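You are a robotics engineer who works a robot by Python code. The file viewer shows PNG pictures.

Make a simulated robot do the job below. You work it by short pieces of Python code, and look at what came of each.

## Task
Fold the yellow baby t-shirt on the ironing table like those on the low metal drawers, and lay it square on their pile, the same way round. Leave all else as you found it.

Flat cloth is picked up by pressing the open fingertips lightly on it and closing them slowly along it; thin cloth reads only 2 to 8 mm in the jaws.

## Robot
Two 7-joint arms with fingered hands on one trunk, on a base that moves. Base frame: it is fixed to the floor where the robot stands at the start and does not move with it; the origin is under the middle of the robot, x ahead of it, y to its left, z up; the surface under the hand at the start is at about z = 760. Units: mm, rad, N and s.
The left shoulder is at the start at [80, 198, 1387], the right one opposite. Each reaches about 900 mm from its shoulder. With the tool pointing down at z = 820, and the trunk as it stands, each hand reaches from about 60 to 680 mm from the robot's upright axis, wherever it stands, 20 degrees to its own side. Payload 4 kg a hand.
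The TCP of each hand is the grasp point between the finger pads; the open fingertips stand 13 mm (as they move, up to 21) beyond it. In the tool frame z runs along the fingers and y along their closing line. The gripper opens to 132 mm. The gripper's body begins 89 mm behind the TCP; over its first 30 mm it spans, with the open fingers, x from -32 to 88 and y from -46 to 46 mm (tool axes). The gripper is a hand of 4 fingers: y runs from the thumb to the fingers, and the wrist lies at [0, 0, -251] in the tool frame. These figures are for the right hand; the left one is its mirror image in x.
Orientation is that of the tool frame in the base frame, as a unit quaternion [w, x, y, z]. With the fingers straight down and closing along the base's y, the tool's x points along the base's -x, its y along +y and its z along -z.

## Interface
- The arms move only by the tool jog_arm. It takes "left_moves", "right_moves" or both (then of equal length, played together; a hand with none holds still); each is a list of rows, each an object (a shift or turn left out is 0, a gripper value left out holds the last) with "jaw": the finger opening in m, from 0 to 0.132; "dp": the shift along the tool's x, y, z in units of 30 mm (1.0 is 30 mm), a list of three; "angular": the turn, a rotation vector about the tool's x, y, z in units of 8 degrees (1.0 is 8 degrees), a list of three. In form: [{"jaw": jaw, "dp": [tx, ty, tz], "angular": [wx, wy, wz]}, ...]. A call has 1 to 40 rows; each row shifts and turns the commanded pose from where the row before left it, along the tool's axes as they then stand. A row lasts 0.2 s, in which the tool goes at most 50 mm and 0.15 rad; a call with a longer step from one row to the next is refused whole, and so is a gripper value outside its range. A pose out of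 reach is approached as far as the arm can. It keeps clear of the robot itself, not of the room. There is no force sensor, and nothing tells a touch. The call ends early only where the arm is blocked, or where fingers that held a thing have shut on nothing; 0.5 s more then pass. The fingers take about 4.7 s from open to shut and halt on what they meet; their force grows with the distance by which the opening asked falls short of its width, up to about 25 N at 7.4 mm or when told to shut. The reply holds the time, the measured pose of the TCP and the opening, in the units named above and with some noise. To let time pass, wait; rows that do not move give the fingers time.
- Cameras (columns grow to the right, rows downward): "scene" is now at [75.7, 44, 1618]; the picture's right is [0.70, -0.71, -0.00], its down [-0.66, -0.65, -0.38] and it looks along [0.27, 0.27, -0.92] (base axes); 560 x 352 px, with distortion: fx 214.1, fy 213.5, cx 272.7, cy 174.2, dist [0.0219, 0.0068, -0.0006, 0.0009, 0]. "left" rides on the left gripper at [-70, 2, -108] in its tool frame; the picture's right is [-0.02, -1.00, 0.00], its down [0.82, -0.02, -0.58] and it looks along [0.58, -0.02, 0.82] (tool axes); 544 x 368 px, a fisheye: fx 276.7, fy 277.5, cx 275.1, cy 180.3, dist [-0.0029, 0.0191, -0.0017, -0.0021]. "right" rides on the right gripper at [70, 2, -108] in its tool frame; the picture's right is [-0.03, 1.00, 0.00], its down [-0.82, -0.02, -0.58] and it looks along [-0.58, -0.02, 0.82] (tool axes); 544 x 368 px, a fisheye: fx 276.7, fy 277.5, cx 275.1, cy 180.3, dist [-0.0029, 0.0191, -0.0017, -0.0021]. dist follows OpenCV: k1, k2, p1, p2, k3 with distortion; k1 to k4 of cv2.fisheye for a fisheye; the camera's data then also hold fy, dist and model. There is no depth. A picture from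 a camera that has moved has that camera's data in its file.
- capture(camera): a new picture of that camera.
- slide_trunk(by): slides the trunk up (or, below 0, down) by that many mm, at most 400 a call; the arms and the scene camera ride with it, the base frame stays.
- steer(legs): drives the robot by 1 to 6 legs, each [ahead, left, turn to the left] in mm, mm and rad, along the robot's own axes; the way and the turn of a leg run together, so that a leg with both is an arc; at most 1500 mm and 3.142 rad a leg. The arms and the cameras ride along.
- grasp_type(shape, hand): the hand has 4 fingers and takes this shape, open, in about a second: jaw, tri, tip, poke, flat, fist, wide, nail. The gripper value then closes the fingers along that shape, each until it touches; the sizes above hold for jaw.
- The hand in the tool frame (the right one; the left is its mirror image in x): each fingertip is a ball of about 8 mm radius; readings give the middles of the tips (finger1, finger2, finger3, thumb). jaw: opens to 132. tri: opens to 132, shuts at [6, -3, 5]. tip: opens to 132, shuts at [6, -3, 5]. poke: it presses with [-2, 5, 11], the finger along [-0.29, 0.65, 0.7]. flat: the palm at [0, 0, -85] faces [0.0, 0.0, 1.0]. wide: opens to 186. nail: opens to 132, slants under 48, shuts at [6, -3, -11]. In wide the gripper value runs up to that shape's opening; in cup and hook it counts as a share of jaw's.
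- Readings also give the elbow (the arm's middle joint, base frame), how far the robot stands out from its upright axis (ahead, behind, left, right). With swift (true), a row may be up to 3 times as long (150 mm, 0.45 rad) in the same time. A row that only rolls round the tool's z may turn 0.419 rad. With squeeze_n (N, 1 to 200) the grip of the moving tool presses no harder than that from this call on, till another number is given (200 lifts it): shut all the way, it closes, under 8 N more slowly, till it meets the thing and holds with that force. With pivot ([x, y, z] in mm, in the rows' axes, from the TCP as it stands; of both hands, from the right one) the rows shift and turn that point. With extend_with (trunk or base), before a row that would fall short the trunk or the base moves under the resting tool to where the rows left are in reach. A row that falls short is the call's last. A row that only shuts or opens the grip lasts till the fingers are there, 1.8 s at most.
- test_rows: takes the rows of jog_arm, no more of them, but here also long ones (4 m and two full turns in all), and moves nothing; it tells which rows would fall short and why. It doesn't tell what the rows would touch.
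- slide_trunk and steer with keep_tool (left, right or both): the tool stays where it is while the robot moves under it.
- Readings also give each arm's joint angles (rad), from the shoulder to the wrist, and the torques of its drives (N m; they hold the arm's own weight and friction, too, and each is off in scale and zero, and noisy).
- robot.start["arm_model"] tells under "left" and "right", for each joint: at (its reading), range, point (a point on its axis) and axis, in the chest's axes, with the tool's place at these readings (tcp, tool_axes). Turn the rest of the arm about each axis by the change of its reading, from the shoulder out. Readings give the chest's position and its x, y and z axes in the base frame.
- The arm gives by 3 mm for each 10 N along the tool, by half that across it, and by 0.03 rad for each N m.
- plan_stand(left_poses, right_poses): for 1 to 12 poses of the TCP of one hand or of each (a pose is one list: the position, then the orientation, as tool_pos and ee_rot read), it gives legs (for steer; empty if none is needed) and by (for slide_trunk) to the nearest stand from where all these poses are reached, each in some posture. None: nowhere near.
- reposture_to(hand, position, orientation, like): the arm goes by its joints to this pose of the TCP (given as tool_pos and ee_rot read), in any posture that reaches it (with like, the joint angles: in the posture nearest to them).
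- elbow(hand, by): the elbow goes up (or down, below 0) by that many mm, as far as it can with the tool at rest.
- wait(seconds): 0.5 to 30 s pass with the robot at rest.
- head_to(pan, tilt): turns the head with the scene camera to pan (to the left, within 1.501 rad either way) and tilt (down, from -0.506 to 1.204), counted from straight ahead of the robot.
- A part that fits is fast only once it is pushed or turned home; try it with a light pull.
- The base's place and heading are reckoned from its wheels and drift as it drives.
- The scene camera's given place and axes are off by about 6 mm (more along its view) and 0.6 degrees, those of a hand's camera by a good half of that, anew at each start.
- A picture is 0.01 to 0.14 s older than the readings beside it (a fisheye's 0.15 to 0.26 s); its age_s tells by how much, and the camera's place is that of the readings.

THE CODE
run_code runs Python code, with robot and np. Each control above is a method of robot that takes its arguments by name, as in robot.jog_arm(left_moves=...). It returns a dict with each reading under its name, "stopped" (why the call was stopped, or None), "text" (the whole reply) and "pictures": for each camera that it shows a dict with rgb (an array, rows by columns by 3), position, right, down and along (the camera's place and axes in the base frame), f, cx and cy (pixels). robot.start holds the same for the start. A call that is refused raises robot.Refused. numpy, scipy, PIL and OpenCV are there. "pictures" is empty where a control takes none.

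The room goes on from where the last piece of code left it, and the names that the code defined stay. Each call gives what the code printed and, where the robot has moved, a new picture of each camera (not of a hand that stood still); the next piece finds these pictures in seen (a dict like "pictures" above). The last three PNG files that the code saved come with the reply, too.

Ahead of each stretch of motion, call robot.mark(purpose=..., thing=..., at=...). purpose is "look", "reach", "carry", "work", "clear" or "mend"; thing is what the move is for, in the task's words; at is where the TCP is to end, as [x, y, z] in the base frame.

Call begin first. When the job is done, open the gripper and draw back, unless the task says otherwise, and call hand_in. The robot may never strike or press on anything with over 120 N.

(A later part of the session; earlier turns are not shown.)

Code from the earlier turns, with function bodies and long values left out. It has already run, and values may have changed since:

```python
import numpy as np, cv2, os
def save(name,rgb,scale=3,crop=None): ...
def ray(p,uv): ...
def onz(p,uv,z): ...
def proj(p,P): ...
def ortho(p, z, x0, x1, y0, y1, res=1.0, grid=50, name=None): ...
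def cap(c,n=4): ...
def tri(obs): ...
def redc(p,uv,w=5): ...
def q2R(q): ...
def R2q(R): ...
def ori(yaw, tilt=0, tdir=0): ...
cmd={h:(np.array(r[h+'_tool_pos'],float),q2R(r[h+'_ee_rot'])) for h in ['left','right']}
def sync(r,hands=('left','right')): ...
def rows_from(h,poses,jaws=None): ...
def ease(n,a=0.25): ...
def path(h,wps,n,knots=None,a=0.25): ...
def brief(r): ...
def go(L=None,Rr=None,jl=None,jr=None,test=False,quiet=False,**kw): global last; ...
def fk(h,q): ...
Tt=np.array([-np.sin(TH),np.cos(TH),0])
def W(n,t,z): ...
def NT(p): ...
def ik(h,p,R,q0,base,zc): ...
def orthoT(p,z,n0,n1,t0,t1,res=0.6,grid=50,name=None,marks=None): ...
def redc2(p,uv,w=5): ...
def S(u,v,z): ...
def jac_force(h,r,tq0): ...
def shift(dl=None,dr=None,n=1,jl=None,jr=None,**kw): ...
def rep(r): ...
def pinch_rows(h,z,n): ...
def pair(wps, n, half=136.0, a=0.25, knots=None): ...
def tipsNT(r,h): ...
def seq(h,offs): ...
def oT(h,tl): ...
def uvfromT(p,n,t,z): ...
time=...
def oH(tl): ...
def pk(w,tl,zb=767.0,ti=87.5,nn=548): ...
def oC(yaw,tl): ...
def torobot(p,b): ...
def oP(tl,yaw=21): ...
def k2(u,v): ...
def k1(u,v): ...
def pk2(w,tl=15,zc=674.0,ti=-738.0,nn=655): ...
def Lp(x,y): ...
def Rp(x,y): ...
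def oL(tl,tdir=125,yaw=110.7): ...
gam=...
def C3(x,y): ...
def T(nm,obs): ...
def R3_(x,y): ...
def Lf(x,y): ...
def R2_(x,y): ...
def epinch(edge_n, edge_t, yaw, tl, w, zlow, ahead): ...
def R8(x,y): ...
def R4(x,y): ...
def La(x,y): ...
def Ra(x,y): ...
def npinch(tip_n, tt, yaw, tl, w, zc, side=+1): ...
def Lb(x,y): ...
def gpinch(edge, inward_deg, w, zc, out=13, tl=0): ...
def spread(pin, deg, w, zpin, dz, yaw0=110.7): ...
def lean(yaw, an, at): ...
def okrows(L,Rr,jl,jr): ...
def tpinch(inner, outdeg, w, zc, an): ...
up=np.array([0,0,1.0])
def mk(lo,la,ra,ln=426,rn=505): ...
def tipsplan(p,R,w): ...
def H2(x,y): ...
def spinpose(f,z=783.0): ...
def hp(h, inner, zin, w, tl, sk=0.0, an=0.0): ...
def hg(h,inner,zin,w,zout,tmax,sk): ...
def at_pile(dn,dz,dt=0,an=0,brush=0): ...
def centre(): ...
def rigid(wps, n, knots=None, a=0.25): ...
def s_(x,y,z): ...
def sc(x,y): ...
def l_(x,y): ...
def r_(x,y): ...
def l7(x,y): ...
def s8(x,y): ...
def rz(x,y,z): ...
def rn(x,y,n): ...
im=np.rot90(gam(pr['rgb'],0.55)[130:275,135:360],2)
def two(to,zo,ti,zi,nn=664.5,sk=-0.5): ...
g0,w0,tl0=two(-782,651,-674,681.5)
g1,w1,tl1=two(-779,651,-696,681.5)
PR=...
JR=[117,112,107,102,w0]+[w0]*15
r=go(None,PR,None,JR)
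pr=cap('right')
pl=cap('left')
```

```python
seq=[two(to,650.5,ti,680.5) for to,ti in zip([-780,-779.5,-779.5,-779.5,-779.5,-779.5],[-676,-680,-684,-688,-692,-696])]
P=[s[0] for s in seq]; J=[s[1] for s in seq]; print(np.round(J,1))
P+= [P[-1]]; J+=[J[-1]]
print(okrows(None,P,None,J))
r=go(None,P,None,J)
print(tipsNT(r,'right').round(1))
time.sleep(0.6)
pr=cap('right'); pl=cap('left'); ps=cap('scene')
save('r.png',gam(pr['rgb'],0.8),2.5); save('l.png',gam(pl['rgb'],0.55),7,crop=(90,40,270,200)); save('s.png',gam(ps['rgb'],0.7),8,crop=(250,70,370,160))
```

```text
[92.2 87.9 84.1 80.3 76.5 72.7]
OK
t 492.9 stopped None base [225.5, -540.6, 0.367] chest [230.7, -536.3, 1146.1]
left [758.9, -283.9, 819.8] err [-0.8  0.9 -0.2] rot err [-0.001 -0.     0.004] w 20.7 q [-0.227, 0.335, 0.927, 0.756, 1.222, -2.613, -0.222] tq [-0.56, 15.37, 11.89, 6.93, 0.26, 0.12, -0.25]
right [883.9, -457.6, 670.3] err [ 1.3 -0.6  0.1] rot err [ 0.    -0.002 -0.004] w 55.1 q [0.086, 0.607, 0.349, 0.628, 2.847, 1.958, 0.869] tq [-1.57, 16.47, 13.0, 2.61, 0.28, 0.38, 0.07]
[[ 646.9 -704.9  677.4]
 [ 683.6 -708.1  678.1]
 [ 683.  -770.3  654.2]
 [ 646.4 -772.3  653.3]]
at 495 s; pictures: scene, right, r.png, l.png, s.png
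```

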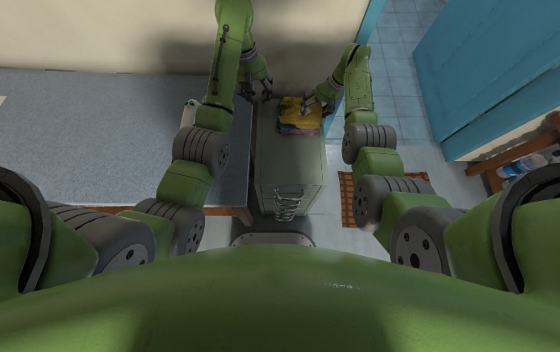

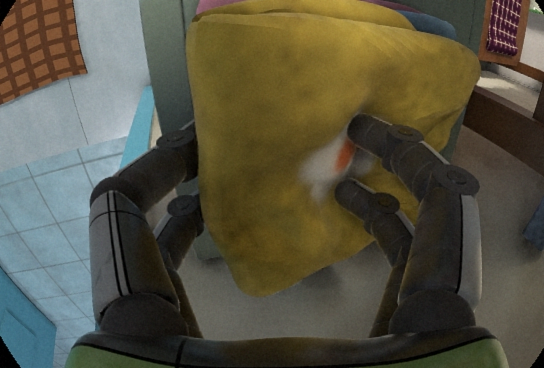

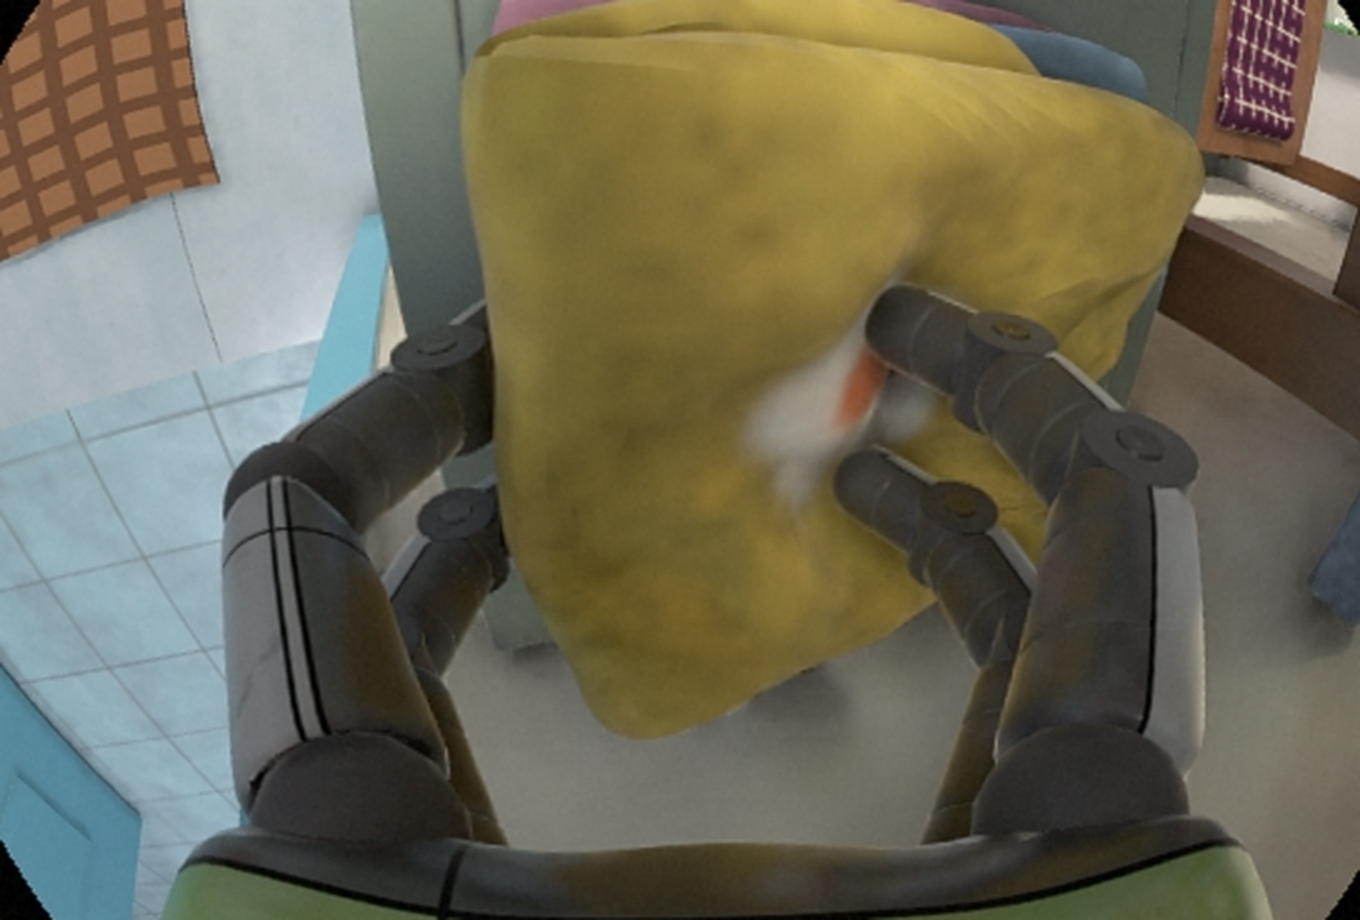

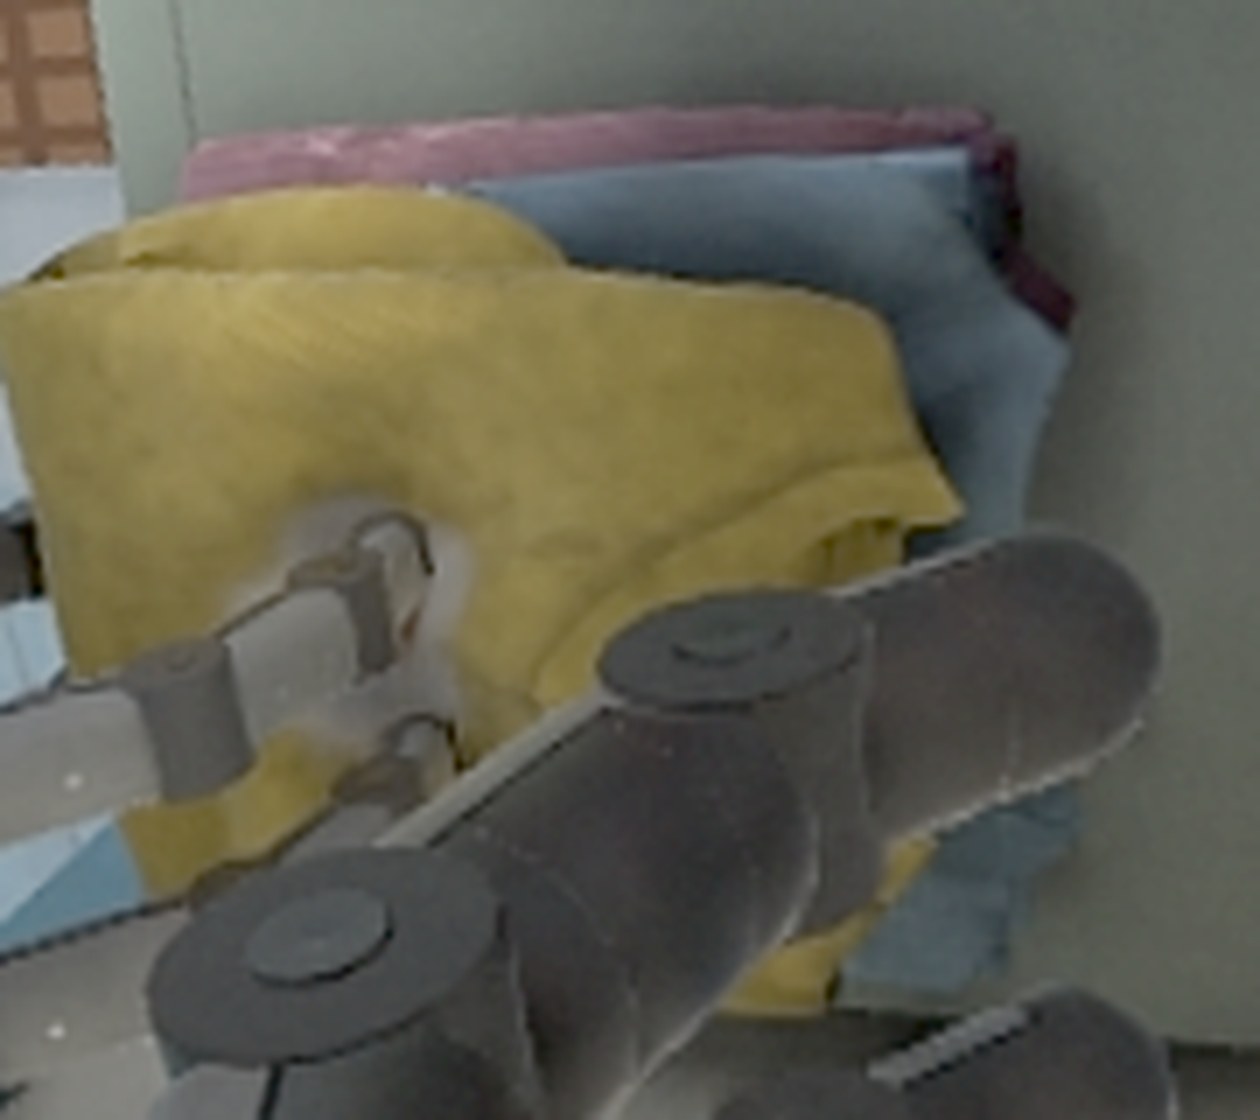

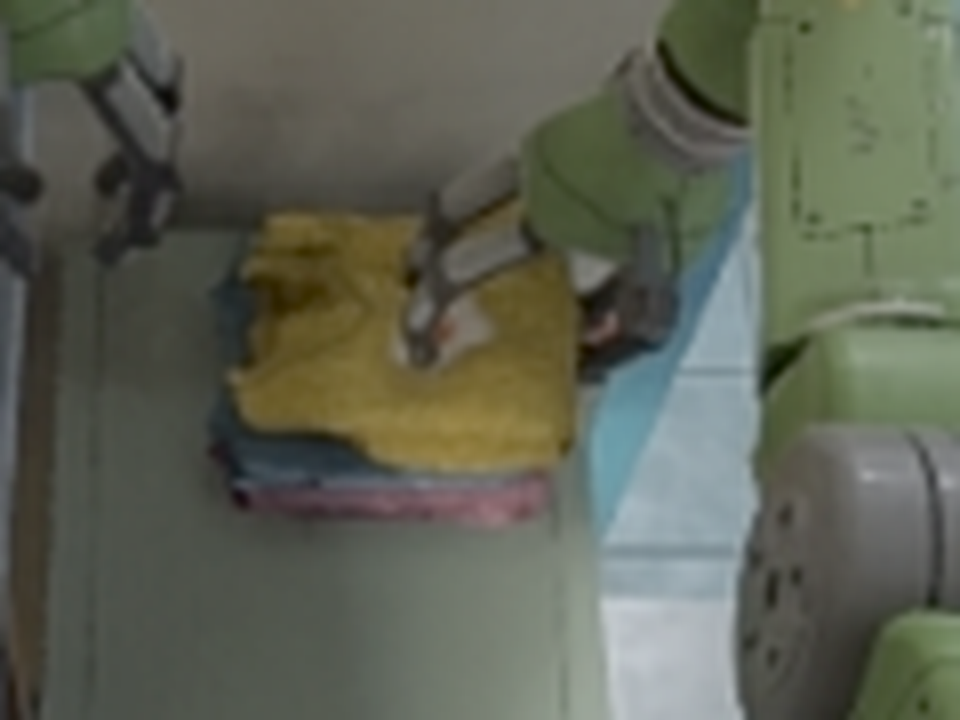

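```python
print(r['text'][:1500])
def r_(x,y): return (pr,(x/2.5-0.3,y/2.5-0.3))
def l7(x,y): return (pl,(90+x/7-0.43,40+y/7-0.43))
T('near fold corner top',[r_(470,62),l7(0,300)])
T('bottom edge vanish',[r_(1040,76),l7(567,262)])
T('blue near shoulder',[r_(1136,68),l7(965,152)])
def lz(x,y,z): return NT(np.array(onz(pl,(90+x/7-0.43,40+y/7-0.43),z)).reshape(-1)).round(0)
print('near shoulder',lz(880,320,668),'near collar tip',lz(962,515,660),'blue collar tips',lz(1070,345,652),lz(1085,820,652),'far shoulder',lz(830,1008,675))
pr2=dict(pr); pr2['rgb']=gam(pr['rgb'],0.7); pl2=dict(pl); pl2['rgb']=gam(pl['rgb'],0.6); ps2=dict(ps); ps2['rgb']=gam(ps['rgb'],0.6)
orthoT(pr2,680,560,780,-820,-540,0.35,25,name='o.png')
orthoT(pl2,665,560,780,-820,-540,0.35,25,name='o2.png')
orthoT(ps2,675,560,780,-820,-540,0.35,25,name='o3.png')
```

```text
clock: 492.9
left_tool_pos: [758.9, -283.9, 819.8]
left_ee_rot: [0.069, 0.982, 0.175, 0.013]
left_width: 20.7
left_shape: jaw
left_fingertips: [[-18.2, 17.6, 5.1], [18.4, 18.0, 4.9], [18.3, -18.2, 4.6], [-17.2, -18.1, 5.3]]
left_joint angles: [-0.227, 0.335, 0.927, 0.756, 1.222, -2.613, -0.222]
left_joint torques: [-0.56, 15.37, 11.89, 6.93, 0.26, 0.12, -0.25]
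left_elbow: [456.0, -292.0, 971.0]
right_tool_pos: [883.9, -457.6, 670.3]
right_ee_rot: [-0.029, -0.171, 0.97, 0.169]
right_width: 55.1
right_shape: jaw
right_fingertips: [[18.6, 35.7, 5.2], [-18.1, 33.3, 3.7], [-18.3, -33.3, 5.2], [18.3, -35.9, 5.1]]
right_joint angles: [0.086, 0.607, 0.349, 0.628, 2.847, 1.958, 0.869]
right_joint torques: [-1.57, 16.47, 13.0, 2.61, 0.28, 0.38, 0.07]
right_elbow: [617.0, -623.0, 941.0]
right joints allow a turn about the tool's z of: [2.094, -3.84]
trunk travel left (down, up): [-552.0, 288.0]
robot x, y, heading: [225.5, -540.6, 0.367]
stands out: [700.0, 280.0, 280.0, 300.0]
chest position: [230.7, -536.3, 1146.1]
chest axes: [[0.9338, 0.3579, -0.0028], [-0.3579, 0.9338, 0.0005], [0.0028, 0.0005, 1.0]]
head pan, tilt: [-0.002, 1.199]
near fold corner top [ 599. -772.] 681 [1.1, 1.1]
bottom edge vanish [ 603. -666.] 669 [1.1, 1.1]
blue near shoulder [ 595. -608.] 650 [2.1, 2.1]
near shoulder [ 614. -616.] near collar tip [ 648. -608.] blue collar tips [ 622. -592.] [ 705. -593.] far shoulder [ 733. -634.]
at 495 s; pictures: o.png, o2.png, o3.png
```

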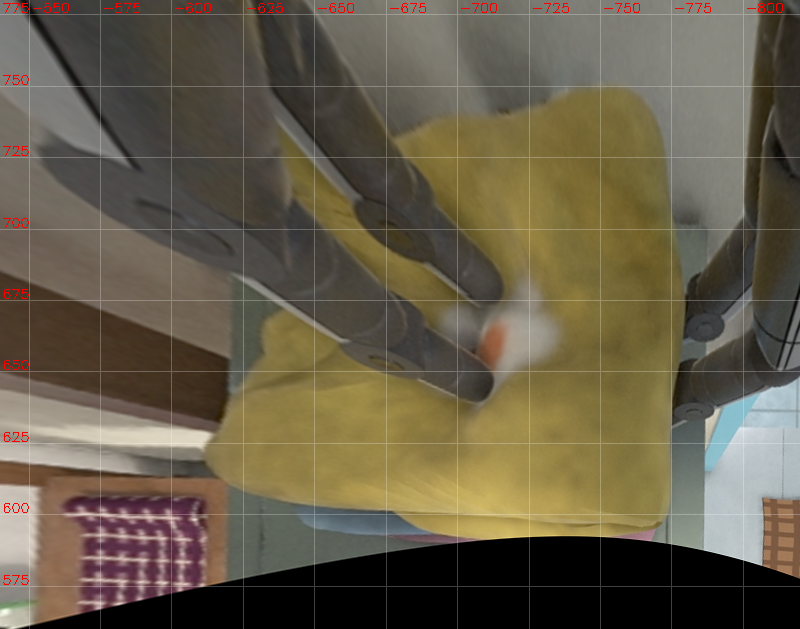

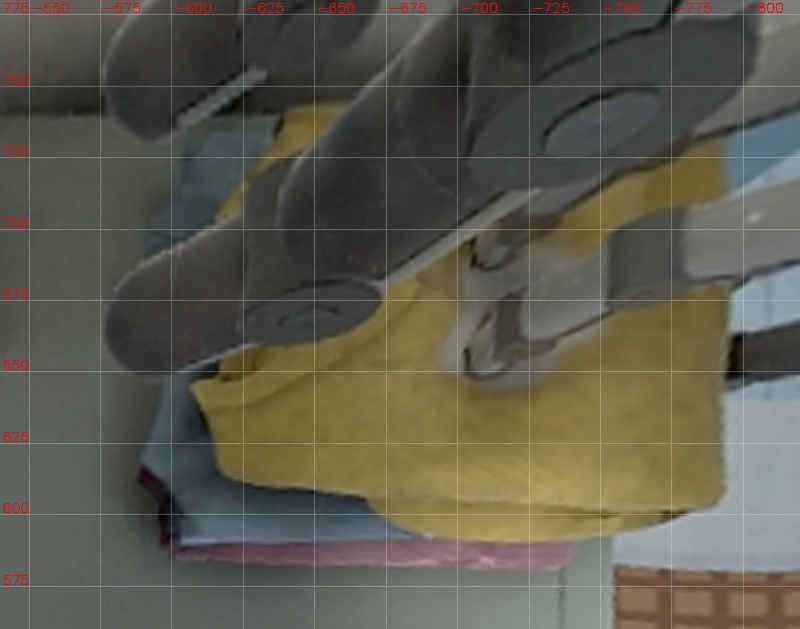

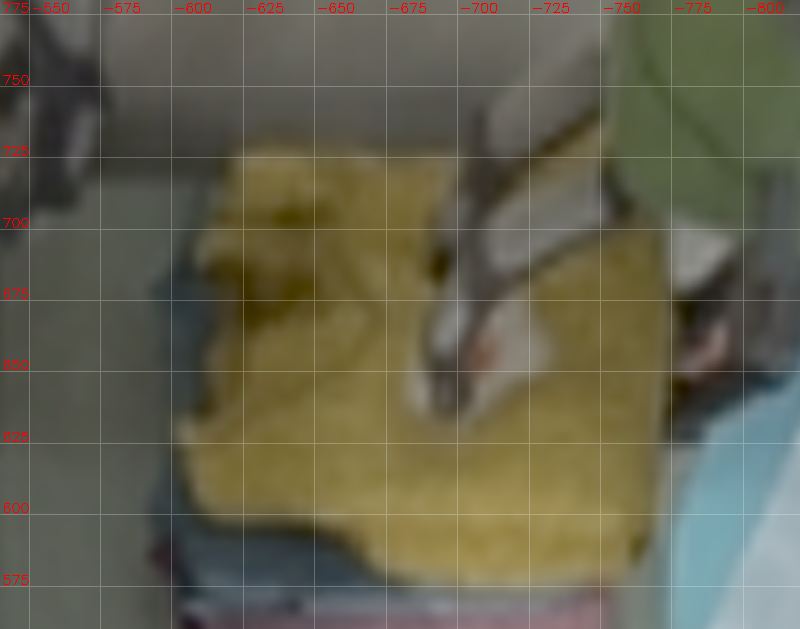

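```python
robot.mark(purpose='clear',thing='yellow t-shirt on the pile',at=[float(x) for x in W(664,-745,700)])
keys=[(-772,653.5,-703,678.5),(-774,653.5,-700,679),(-777,653.5,-698,680),(-781,654,-697,683),(-786,655,-697,688),(-790,658,-697,694),(-792,664,-697,701),(-792,668,-697,705)]
seq=[two(*k) for k in keys]
P=[s[0] for s in seq]; J=[s[1] for s in seq]; J[-1]=J[-2]=J[-3]+3; print(np.round(J,1),np.round([s[2] for s in seq],1))
print((P[0][0]-cmd['right'][0]).round(1))
t=go(None,P,None,J,test=True)
if 'every row is in reach' in t['text']:
    r=go(None,P,None,J)
    print(tipsNT(r,'right').round(1))
    time.sleep(0.8)
    pr=cap('right'); pl=cap('left'); ps=cap('scene')
    save('r.png',gam(pr['rgb'],0.8),2.5); save('l.png',gam(pl['rgb'],0.55),7,crop=(90,40,270,200)); save('s.png',gam(ps['rgb'],0.7),8,crop=(250,70,370,160))
```

```text
[57.4 62.3 67.3 72.9 78.9 83.7 86.7 86.7] [19.9 19.  18.5 19.  20.3 21.2 21.3 21.3]
[-0.   0.2  0.5]
right_moves 8 max step 6.6 max turn 0.023
every row is in reach
right fingertips at the last pose, as now bent (base frame): [[856.0, -435.0, 699.0], [891.0, -425.0, 698.0], [913.0, -485.0, 672.0], [880.0, -499.0, 672.0]]
t 497.6 stopped None base [225.5, -540.6, 0.367] chest [231.2, -536.0, 1146.0]
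left [759.2, -283.6, 819.6] err [-0.5  1.2 -0.4] rot err [-0.001 -0.     0.004] w 20.7 q [-0.227, 0.335, 0.929, 0.756, 1.223, -2.615, -0.222] tq [-0.69, 15.12, 12.1, 6.89, 0.3, 0.06, -0.22]
right [885.8, -464.2, 690.1] err [ 0.8 -0.8 -1.1] rot err [ 0.001 -0.003  0.001] w 85.8 q [0.11, 0.581, 0.401, 0.651, 2.829, 2.04, 0.819] tq [-0.62, 18.04, 14.28, 3.96, 0.33, 0.48, 0.0]
[[ 646.9 -696.9  703.5]
 [ 682.7 -698.1  703.9]
 [ 682.1 -793.6  666.9]
 [ 646.7 -792.1  666.4]]
at 498 s; pictures: scene, right, r.png, l.png, s.png
```

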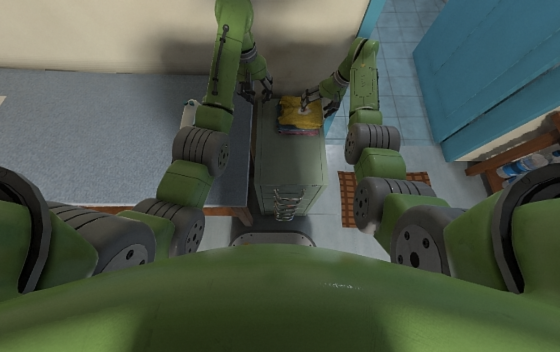

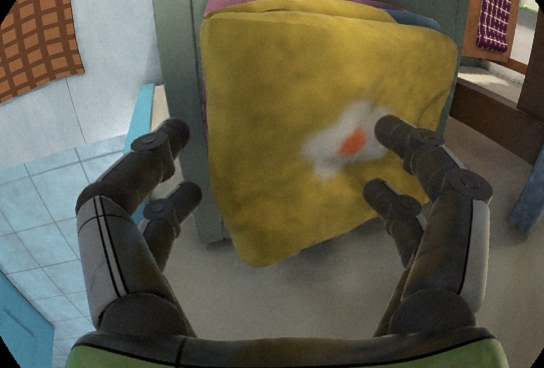

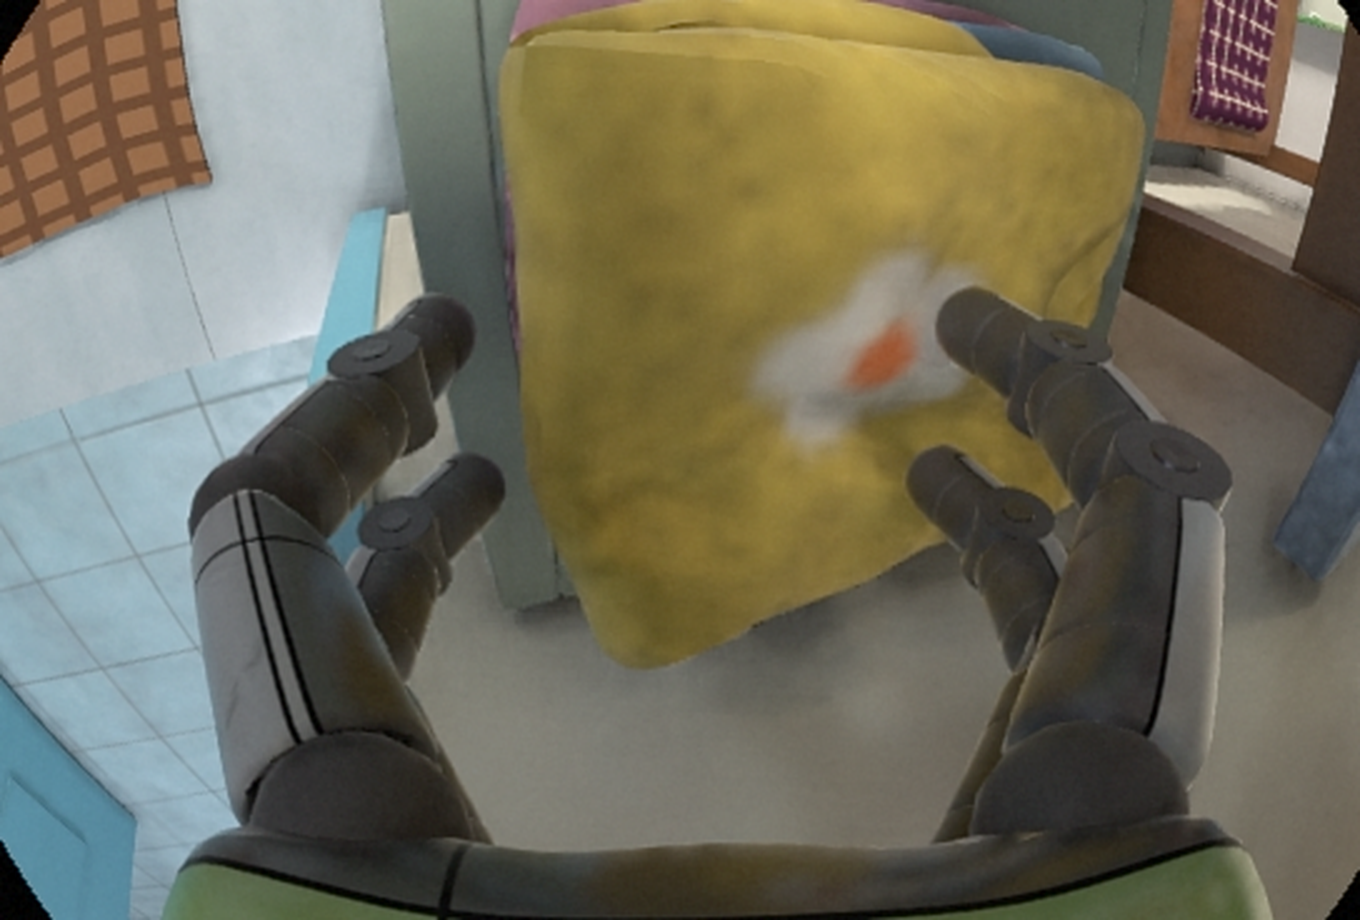

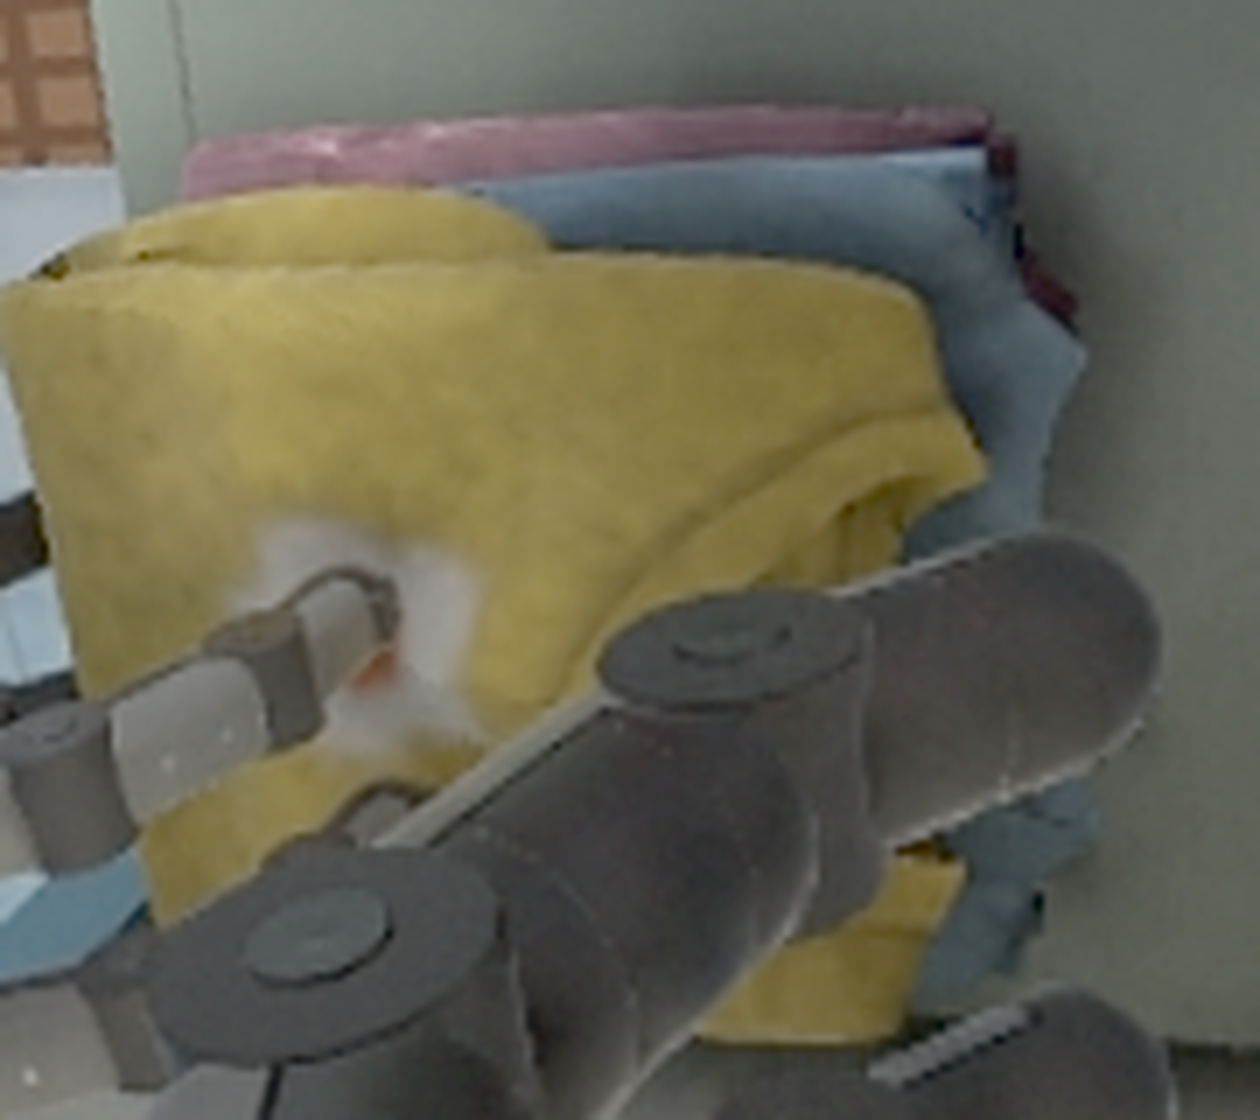

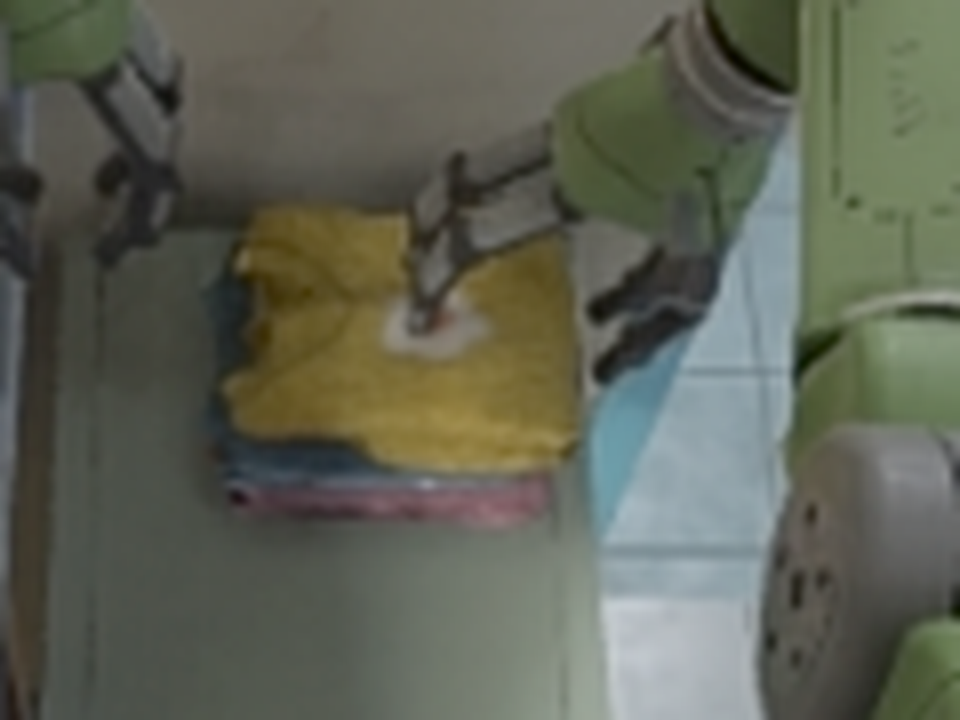

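```python
p0,R0=cmd['right']
tg=p0+Tt*22+up*4
robot.mark(purpose='work',thing='square the yellow t-shirt on the pile',at=[float(x) for x in tg])
P=path('right',[(p0+Tt*6+up*4,None),(tg,None)],9,knots=[0,1,3.5],a=0.2)
print(okrows(None,P,None,None))
r=go(None,P,None,None)
print(tipsNT(r,'right').round(1))
time.sleep(0.6)
pr=cap('right'); pl=cap('left'); ps=cap('scene')
save('r.png',gam(pr['rgb'],0.8),2.5); save('l.png',gam(pl['rgb'],0.55),7,crop=(90,40,270,200)); save('s.png',gam(ps['rgb'],0.7),8,crop=(250,70,370,160))
```

```text
OK
t 499.6 stopped None base [225.5, -540.6, 0.367] chest [231.2, -536.0, 1146.0]
left [759.2, -283.7, 819.6] err [-0.5  1.1 -0.4] rot err [-0.001 -0.     0.004] w 20.7 q [-0.227, 0.335, 0.929, 0.756, 1.223, -2.615, -0.222] tq [-0.6, 14.92, 12.1, 6.86, 0.29, 0.07, -0.23]
right [878.9, -443.2, 693.6] err [ 1.7 -0.4 -1.6] rot err [ 0.001 -0.003  0.001] w 85.8 q [0.07, 0.576, 0.407, 0.667, 2.831, 2.039, 0.86] tq [-0.91, 17.89, 14.93, 3.88, 0.33, 0.36, 0.05]
[[ 647.9 -674.8  707. ]
 [ 683.6 -676.   707.4]
 [ 683.1 -771.5  670.4]
 [ 647.7 -771.5  670.2]]
at 500 s; pictures: scene, right, r.png, l.png, s.png
```

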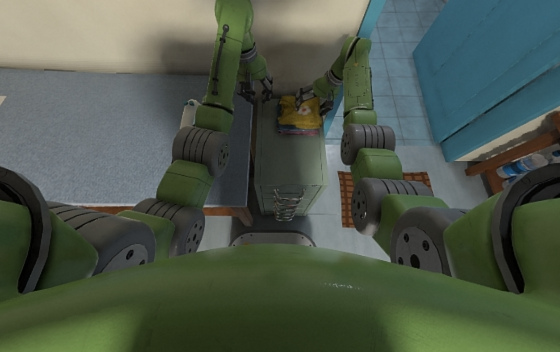

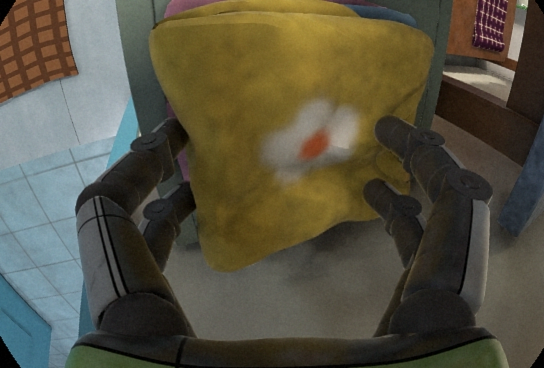

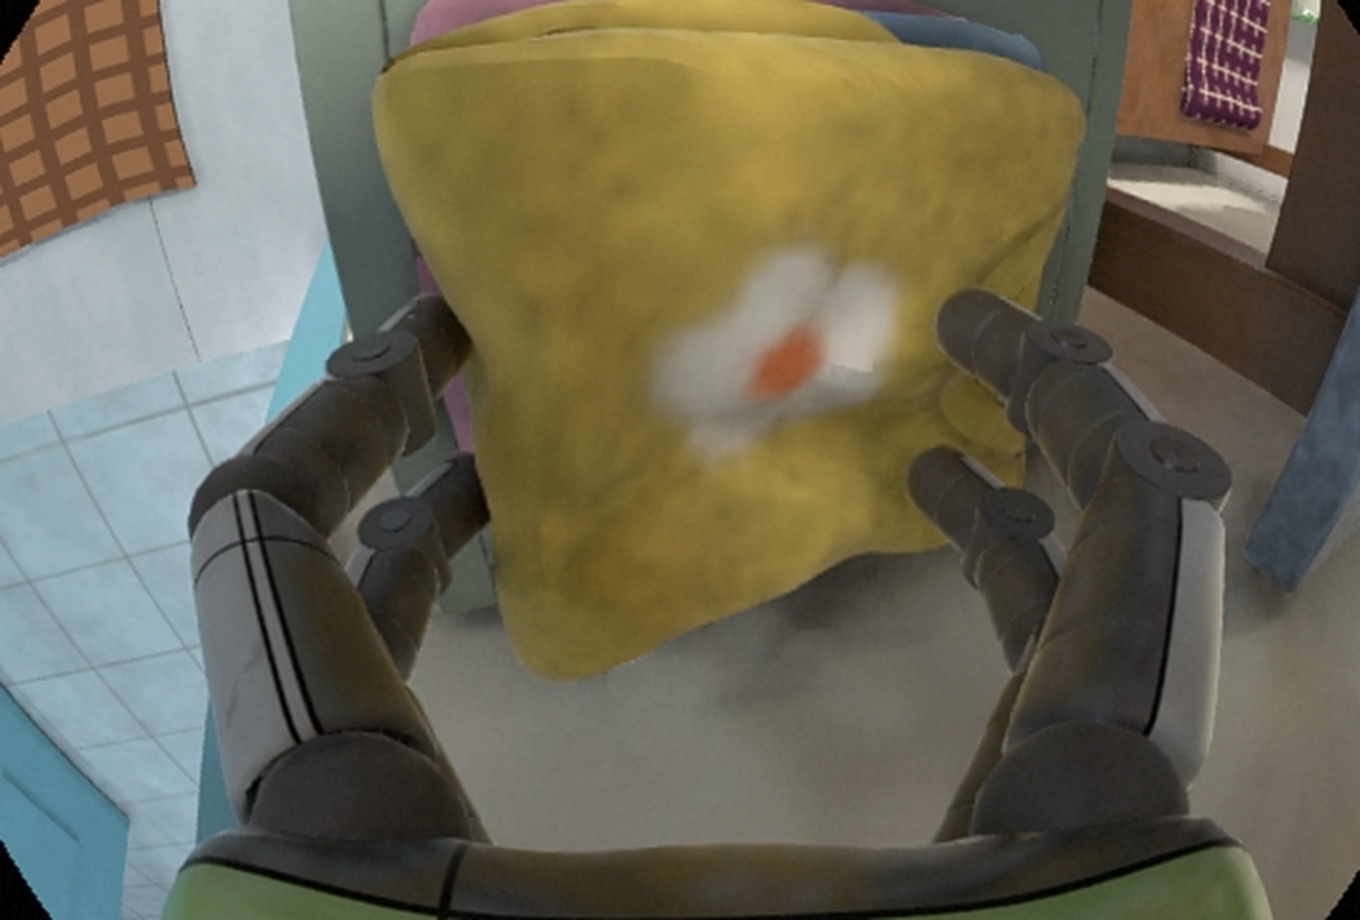

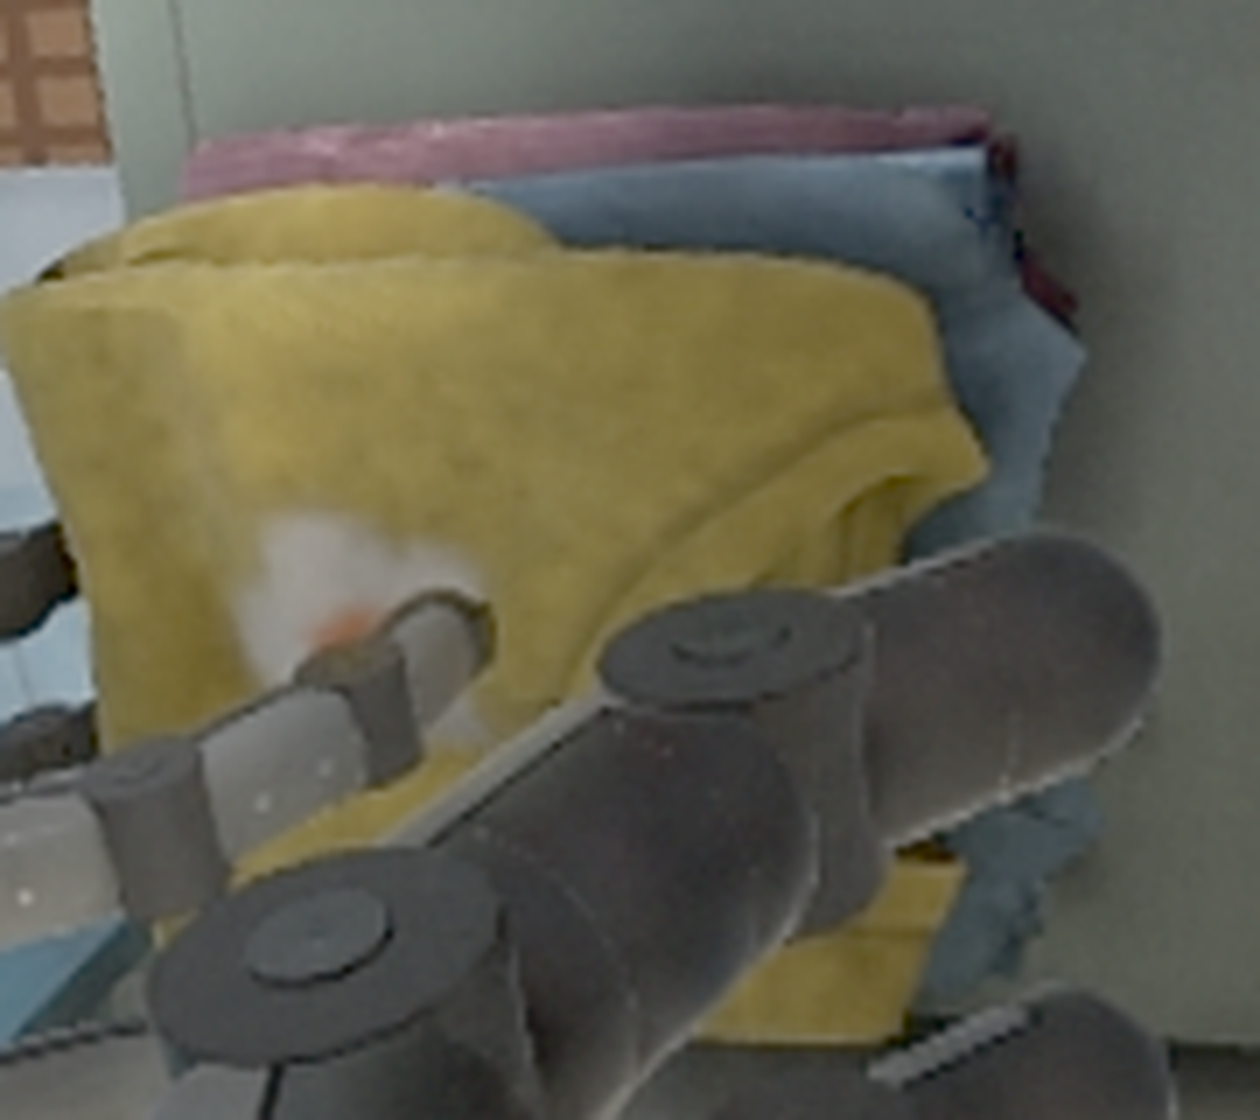

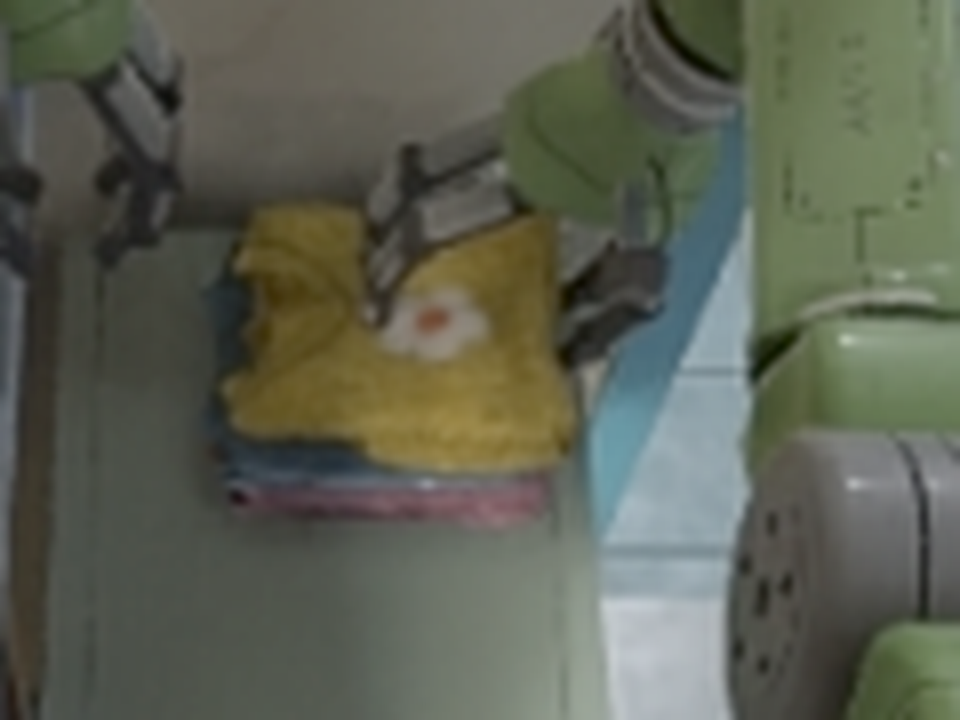

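```python
p0,R0=cmd['right']
tg=W(625,-700,815)
robot.mark(purpose='clear',thing='yellow t-shirt on the pile',at=[float(x) for x in tg])
P=path('right',[(p0-Tt*20+up*3,None),(p0-Tt*24+up*45,lean(20,0,-16)),(tg,lean(20,0,-3))],14,knots=[0,1.2,2.4,5])
J=[None]*6+[92,97,102,107,112,117,122,122]
print(okrows(None,P,None,J))
r=go(None,P,None,J)
time.sleep(1.0)
pr=cap('right',6); pl=cap('left',6); ps=cap('scene',6)
save('r.png',gam(pr['rgb'],0.75),5,crop=(150,20,420,230)); save('l.png',gam(pl['rgb'],0.55),7,crop=(80,40,270,200)); save('s.png',gam(ps['rgb'],0.7),8,crop=(250,70,370,160))
```

```text
OK
t 503.0 stopped None base [225.5, -540.6, 0.367] chest [230.9, -535.8, 1146.0]
left [759.1, -283.5, 819.7] err [-0.6  1.3 -0.3] rot err [-0.001 -0.     0.004] w 20.7 q [-0.227, 0.335, 0.927, 0.756, 1.223, -2.613, -0.222] tq [-0.64, 14.53, 12.31, 7.01, 0.26, 0.08, -0.22]
right [833.0, -434.1, 813.6] err [ 0.9 -0.2 -1.4] rot err [-0.003 -0.004  0.003] w 122.5 q [-0.124, 0.344, 0.956, 0.682, 2.138, 2.588, 0.677] tq [-0.61, 15.56, 15.67, 3.27, 0.05, 0.3, 0.14]
at 503 s; pictures: scene, right, r.png, l.png, s.png
```

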